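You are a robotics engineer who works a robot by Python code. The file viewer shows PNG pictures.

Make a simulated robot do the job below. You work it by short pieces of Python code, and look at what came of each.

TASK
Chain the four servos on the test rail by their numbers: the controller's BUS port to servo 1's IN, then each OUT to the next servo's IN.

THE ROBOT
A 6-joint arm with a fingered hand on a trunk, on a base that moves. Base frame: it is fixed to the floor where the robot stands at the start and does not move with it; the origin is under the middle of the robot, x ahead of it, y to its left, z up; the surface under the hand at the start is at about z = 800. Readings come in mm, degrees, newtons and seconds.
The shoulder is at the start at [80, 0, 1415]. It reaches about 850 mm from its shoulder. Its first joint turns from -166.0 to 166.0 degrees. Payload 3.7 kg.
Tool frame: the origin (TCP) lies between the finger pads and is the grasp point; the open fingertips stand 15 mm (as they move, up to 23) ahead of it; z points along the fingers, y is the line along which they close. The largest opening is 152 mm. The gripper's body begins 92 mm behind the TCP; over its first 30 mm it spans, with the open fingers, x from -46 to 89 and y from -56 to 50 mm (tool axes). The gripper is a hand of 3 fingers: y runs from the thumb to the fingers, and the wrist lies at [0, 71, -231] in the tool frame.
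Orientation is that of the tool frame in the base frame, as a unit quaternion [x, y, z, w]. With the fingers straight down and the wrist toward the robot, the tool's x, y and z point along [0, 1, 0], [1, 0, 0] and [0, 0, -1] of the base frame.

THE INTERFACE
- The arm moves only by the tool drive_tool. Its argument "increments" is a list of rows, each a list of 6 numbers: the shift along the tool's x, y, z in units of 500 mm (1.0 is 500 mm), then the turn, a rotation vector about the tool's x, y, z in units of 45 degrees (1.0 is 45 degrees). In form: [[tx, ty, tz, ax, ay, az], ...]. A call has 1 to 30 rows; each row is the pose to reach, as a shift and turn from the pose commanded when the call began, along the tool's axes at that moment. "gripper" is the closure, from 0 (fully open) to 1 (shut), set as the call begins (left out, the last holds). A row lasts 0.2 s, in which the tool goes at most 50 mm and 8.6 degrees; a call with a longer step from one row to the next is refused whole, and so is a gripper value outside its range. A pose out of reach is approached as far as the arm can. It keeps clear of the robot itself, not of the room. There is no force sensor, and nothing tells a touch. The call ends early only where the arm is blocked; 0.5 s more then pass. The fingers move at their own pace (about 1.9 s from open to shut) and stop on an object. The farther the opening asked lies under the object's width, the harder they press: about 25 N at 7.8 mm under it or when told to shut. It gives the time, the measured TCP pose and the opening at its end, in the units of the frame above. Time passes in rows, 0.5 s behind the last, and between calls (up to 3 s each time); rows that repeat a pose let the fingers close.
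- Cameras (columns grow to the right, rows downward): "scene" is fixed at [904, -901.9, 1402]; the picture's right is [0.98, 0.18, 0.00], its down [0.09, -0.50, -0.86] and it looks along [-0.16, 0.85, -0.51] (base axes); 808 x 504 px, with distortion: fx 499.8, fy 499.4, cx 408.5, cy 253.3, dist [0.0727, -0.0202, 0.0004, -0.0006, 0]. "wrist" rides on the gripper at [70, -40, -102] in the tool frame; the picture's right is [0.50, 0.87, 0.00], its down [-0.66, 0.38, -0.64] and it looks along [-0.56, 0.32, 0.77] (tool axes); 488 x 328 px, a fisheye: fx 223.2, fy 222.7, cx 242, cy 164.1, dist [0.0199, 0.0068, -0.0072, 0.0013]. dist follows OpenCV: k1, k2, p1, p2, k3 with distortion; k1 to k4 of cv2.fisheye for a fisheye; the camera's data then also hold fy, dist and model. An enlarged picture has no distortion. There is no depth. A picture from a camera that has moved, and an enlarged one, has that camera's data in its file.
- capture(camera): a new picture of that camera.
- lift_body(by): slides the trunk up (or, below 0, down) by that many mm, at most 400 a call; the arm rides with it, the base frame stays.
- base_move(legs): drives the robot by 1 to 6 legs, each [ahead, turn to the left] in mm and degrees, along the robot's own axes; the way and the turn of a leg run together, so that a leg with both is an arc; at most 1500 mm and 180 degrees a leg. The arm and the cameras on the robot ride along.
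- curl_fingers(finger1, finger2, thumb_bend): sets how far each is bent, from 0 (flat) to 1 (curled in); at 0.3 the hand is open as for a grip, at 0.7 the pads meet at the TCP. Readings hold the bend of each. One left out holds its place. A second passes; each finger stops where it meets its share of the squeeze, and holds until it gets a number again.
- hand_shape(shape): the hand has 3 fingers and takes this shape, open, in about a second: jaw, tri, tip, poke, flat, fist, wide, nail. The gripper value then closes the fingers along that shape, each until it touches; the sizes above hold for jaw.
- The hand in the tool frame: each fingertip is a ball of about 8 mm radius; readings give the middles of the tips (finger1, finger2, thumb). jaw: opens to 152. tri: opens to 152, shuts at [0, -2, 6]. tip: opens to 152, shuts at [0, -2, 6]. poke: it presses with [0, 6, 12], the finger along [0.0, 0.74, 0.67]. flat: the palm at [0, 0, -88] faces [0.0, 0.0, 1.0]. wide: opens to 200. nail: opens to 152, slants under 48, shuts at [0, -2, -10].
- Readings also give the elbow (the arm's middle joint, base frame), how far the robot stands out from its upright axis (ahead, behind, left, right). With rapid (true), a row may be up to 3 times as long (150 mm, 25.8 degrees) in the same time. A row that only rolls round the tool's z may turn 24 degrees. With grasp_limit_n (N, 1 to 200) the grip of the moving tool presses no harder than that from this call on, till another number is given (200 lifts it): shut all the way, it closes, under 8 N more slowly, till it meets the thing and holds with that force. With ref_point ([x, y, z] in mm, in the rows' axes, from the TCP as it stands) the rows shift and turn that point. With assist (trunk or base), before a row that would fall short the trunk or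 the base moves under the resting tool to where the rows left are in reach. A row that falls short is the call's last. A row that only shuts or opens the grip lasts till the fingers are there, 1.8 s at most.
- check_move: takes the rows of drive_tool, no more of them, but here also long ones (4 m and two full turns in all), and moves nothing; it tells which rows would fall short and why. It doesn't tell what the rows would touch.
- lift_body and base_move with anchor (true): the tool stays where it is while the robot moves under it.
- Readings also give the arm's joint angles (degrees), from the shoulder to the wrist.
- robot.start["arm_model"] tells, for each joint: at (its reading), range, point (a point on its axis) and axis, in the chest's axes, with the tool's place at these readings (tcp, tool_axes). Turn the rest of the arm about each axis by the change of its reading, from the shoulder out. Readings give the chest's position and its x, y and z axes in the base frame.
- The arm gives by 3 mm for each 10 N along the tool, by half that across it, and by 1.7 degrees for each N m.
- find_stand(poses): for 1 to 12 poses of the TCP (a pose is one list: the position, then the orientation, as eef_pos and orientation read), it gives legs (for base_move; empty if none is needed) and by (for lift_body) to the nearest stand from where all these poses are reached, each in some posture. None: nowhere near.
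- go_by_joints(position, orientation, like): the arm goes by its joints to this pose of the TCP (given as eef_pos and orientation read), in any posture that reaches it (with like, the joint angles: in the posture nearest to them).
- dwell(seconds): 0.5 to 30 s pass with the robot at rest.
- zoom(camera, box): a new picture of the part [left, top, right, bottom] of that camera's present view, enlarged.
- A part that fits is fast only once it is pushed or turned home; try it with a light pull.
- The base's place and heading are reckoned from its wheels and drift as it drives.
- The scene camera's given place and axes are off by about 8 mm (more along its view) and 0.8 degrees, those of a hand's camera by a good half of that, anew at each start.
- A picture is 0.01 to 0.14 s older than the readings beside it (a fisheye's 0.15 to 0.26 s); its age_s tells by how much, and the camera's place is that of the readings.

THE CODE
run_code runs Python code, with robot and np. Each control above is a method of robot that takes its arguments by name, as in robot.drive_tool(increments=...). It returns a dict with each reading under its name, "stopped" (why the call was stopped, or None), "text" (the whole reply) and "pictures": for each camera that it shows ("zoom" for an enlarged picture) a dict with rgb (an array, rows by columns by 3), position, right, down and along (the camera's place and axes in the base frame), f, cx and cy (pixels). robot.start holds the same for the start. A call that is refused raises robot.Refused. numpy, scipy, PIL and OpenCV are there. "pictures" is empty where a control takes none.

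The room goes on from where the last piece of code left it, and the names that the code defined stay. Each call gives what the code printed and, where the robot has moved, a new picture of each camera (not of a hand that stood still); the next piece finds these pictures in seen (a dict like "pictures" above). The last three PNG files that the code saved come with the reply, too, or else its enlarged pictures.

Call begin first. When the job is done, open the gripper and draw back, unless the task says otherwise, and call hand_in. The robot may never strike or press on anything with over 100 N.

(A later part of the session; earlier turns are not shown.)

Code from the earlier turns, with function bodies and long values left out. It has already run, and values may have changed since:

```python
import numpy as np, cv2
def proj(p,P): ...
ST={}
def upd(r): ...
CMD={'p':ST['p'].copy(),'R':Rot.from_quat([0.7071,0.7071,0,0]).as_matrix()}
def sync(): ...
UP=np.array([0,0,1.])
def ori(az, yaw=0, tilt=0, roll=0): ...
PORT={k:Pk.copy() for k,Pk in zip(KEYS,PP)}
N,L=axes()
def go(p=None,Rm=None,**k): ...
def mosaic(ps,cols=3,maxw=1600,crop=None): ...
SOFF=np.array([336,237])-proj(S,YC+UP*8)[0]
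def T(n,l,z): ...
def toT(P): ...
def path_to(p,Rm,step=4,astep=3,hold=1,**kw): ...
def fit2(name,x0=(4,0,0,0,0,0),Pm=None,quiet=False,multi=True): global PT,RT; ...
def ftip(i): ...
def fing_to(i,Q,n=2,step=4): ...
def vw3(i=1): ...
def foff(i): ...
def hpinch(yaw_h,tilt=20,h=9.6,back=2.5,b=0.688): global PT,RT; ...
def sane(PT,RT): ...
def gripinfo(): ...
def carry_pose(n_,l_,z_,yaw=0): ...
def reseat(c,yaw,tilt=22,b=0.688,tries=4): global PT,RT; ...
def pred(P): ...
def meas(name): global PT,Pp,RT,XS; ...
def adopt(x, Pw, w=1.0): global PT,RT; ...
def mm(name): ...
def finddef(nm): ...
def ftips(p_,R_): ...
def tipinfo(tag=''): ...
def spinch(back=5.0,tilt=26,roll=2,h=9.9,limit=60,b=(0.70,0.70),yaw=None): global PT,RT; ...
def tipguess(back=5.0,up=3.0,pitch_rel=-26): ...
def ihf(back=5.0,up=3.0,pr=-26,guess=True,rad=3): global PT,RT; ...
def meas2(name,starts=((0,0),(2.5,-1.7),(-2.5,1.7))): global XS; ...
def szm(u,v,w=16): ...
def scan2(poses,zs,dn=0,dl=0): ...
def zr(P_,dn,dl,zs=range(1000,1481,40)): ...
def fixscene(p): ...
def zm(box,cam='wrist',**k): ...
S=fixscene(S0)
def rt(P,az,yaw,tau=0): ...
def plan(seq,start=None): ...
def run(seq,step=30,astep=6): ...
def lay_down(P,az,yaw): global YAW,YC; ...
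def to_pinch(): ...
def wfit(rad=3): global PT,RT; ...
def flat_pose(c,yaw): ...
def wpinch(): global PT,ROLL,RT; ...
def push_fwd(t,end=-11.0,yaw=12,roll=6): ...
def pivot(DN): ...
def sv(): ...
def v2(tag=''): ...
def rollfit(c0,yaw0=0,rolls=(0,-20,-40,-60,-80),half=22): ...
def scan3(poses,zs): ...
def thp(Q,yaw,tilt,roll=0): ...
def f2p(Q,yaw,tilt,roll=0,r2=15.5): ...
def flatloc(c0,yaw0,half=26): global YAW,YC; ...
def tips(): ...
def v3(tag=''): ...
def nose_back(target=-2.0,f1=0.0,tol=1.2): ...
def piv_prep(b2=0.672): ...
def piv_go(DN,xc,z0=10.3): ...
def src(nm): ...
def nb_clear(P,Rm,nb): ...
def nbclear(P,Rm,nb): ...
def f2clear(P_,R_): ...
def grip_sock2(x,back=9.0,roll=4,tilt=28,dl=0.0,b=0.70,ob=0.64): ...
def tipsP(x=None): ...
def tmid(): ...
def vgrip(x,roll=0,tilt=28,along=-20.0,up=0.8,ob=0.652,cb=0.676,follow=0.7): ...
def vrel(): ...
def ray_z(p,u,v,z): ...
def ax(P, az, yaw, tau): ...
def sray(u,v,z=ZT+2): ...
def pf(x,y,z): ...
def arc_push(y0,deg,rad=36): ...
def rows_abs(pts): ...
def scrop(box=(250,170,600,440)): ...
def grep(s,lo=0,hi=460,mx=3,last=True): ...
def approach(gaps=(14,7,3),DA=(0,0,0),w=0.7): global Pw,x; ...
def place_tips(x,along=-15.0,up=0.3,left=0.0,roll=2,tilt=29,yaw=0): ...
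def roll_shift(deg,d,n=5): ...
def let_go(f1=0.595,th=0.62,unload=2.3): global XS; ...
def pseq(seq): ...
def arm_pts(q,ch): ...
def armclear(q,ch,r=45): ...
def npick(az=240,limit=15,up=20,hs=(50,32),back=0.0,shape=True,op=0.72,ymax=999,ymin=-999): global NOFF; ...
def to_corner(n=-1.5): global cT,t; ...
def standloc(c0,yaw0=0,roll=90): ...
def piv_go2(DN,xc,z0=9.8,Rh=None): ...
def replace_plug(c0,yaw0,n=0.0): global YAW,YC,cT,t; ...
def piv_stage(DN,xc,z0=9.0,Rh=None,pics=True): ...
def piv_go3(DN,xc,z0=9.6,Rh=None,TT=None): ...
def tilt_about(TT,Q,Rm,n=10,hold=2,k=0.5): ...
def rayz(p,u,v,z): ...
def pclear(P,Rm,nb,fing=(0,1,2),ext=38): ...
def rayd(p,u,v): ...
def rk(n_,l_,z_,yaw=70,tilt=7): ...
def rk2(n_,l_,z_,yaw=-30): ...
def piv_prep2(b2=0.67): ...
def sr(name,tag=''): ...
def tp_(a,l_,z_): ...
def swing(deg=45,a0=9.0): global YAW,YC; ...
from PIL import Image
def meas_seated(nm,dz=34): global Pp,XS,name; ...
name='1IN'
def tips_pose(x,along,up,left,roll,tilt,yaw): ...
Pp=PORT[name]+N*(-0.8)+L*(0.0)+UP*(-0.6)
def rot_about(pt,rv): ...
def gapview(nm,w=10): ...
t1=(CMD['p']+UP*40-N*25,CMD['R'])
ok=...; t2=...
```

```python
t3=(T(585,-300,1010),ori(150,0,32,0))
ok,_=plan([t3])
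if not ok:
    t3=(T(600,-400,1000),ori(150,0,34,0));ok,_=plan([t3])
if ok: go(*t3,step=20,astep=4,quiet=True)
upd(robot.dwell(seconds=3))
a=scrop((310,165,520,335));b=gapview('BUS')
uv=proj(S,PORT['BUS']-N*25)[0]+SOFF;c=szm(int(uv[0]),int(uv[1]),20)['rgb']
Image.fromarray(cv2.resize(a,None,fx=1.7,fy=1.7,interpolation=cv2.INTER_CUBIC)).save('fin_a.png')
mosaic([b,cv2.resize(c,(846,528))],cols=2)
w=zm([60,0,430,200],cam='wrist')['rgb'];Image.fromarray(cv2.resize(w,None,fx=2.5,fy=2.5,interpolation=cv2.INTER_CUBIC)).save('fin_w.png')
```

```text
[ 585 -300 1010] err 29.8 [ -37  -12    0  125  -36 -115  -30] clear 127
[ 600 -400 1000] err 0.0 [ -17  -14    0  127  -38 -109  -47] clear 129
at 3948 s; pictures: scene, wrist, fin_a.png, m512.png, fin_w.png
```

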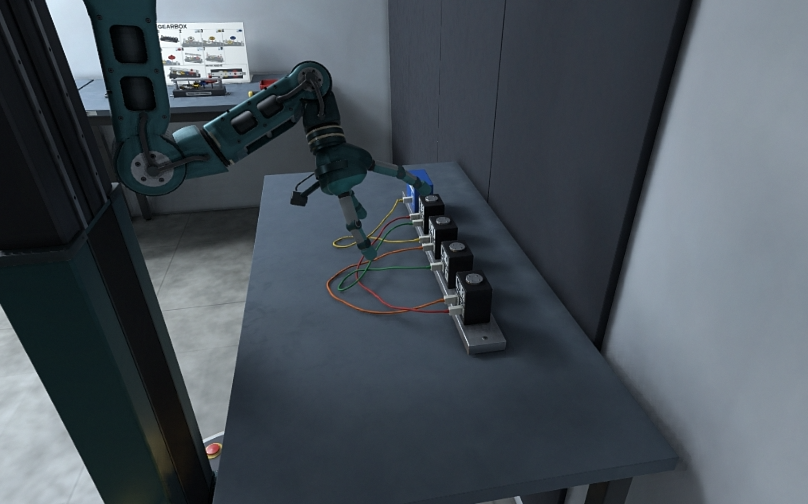

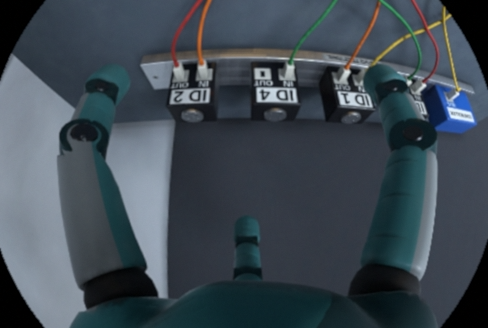

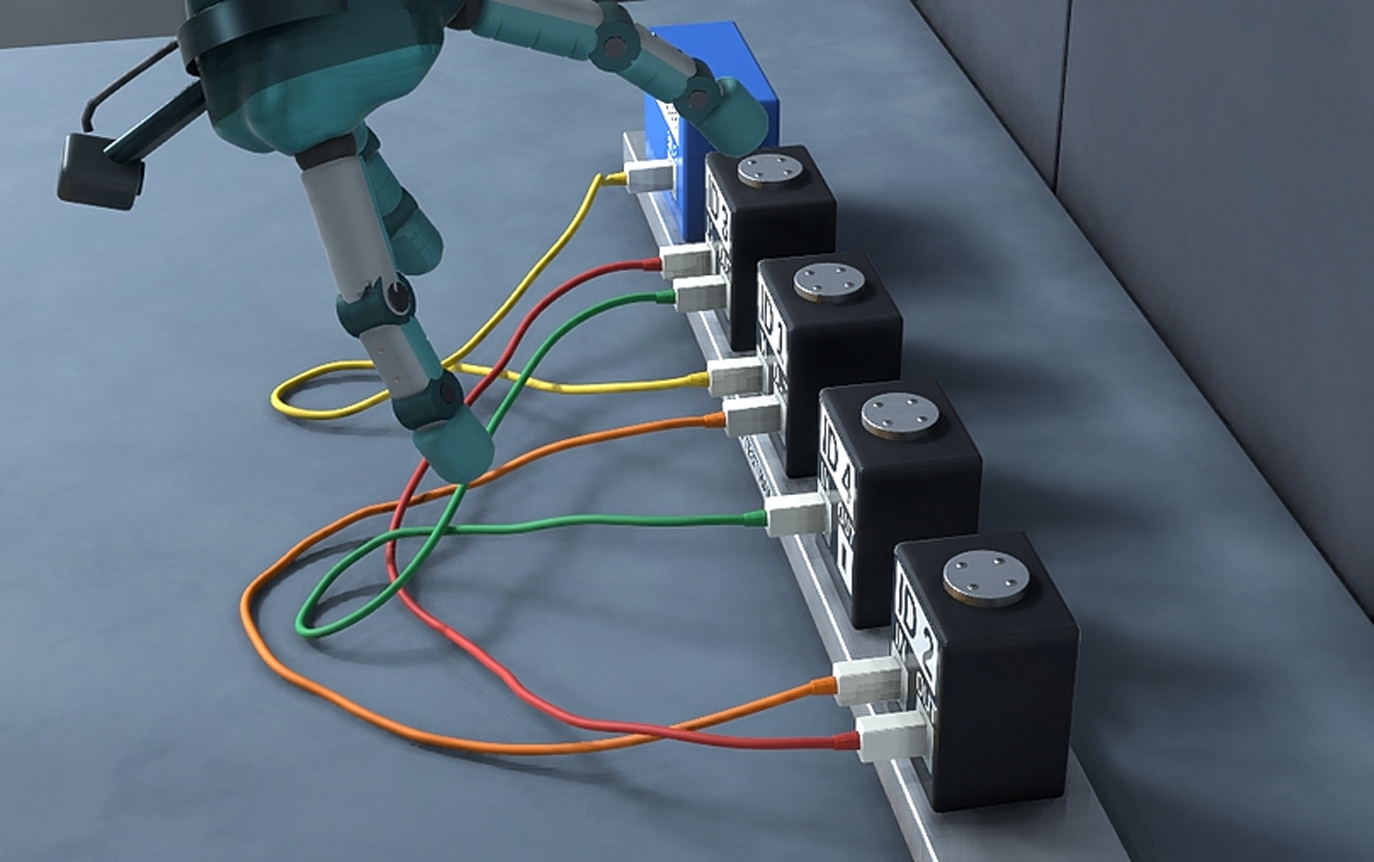

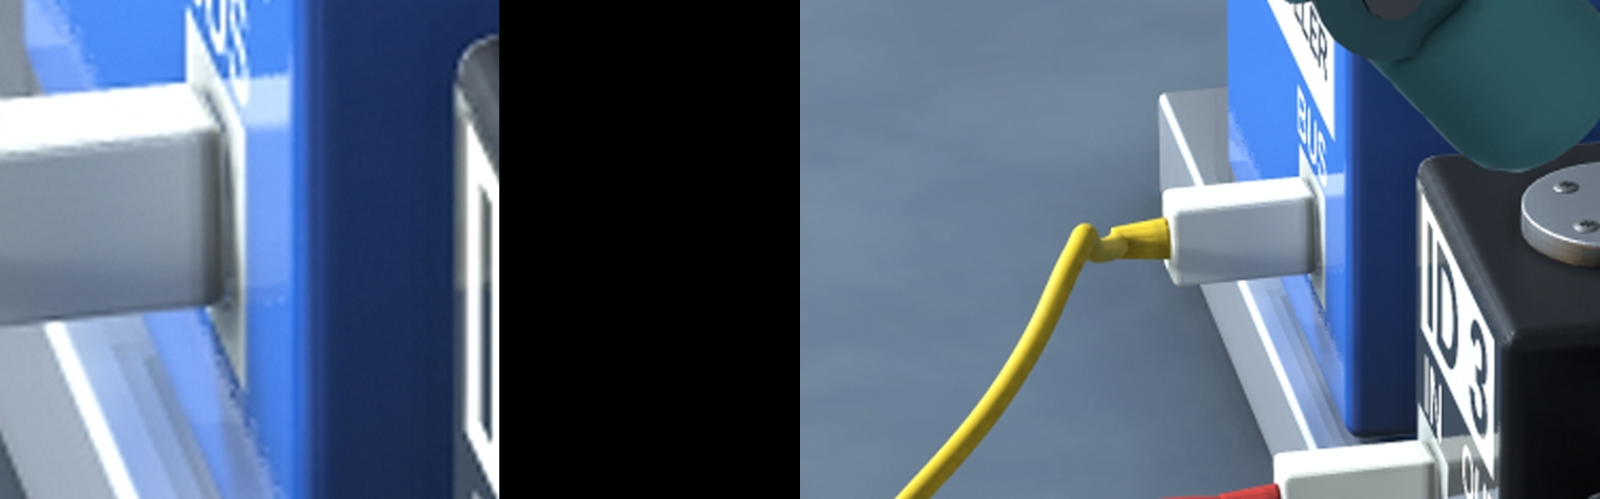

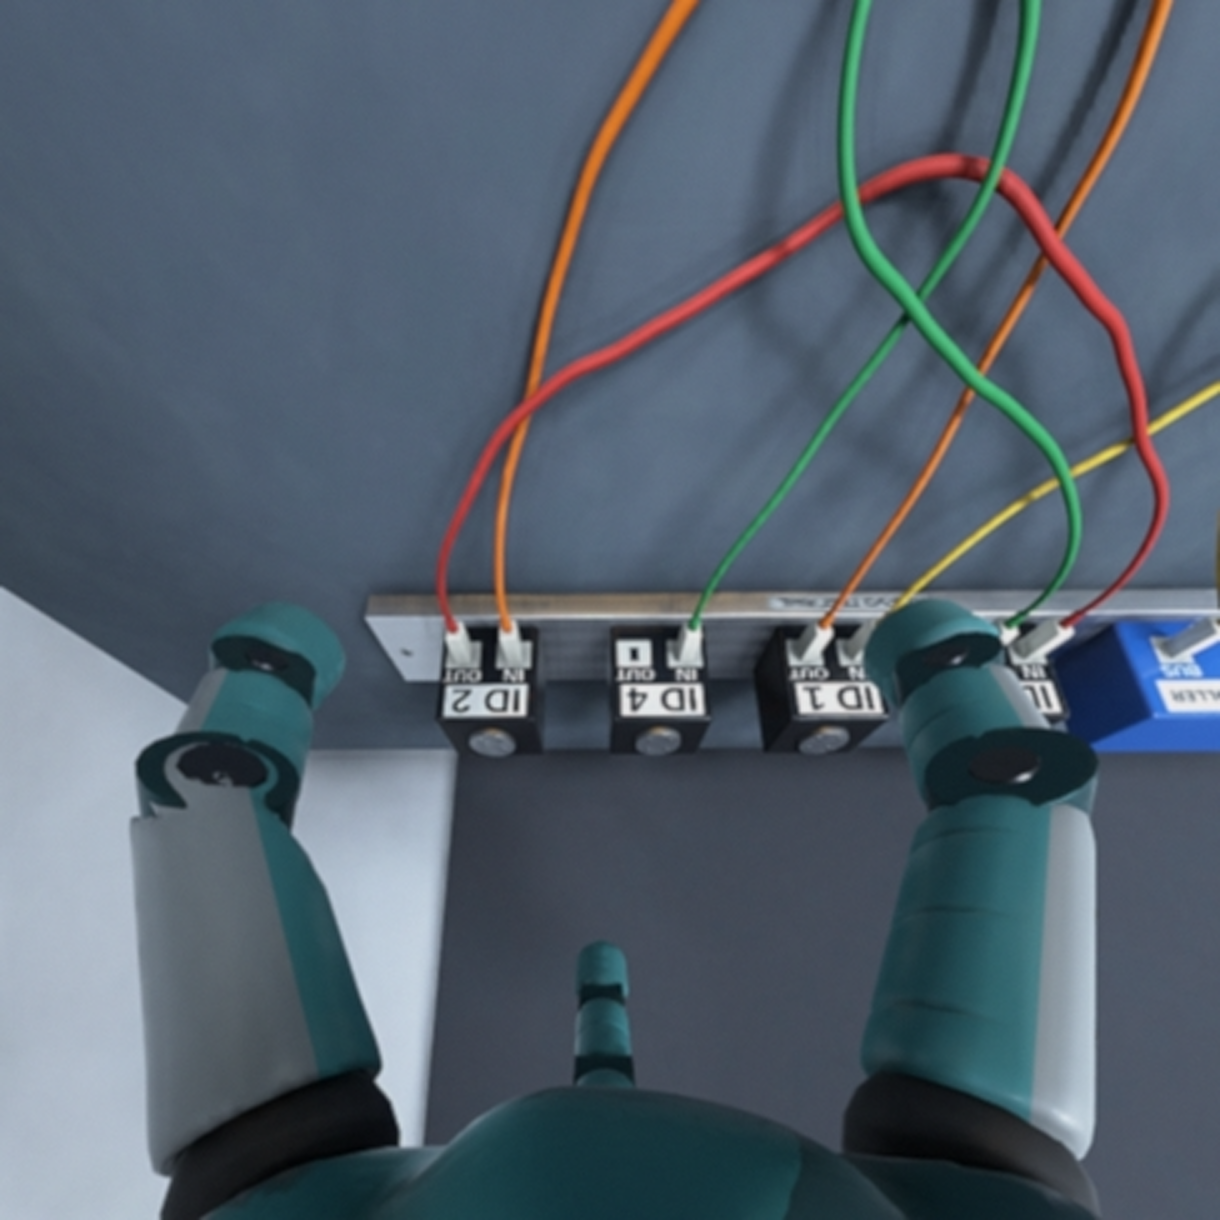

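Request:
hand_in()

```text
Handed in.
```

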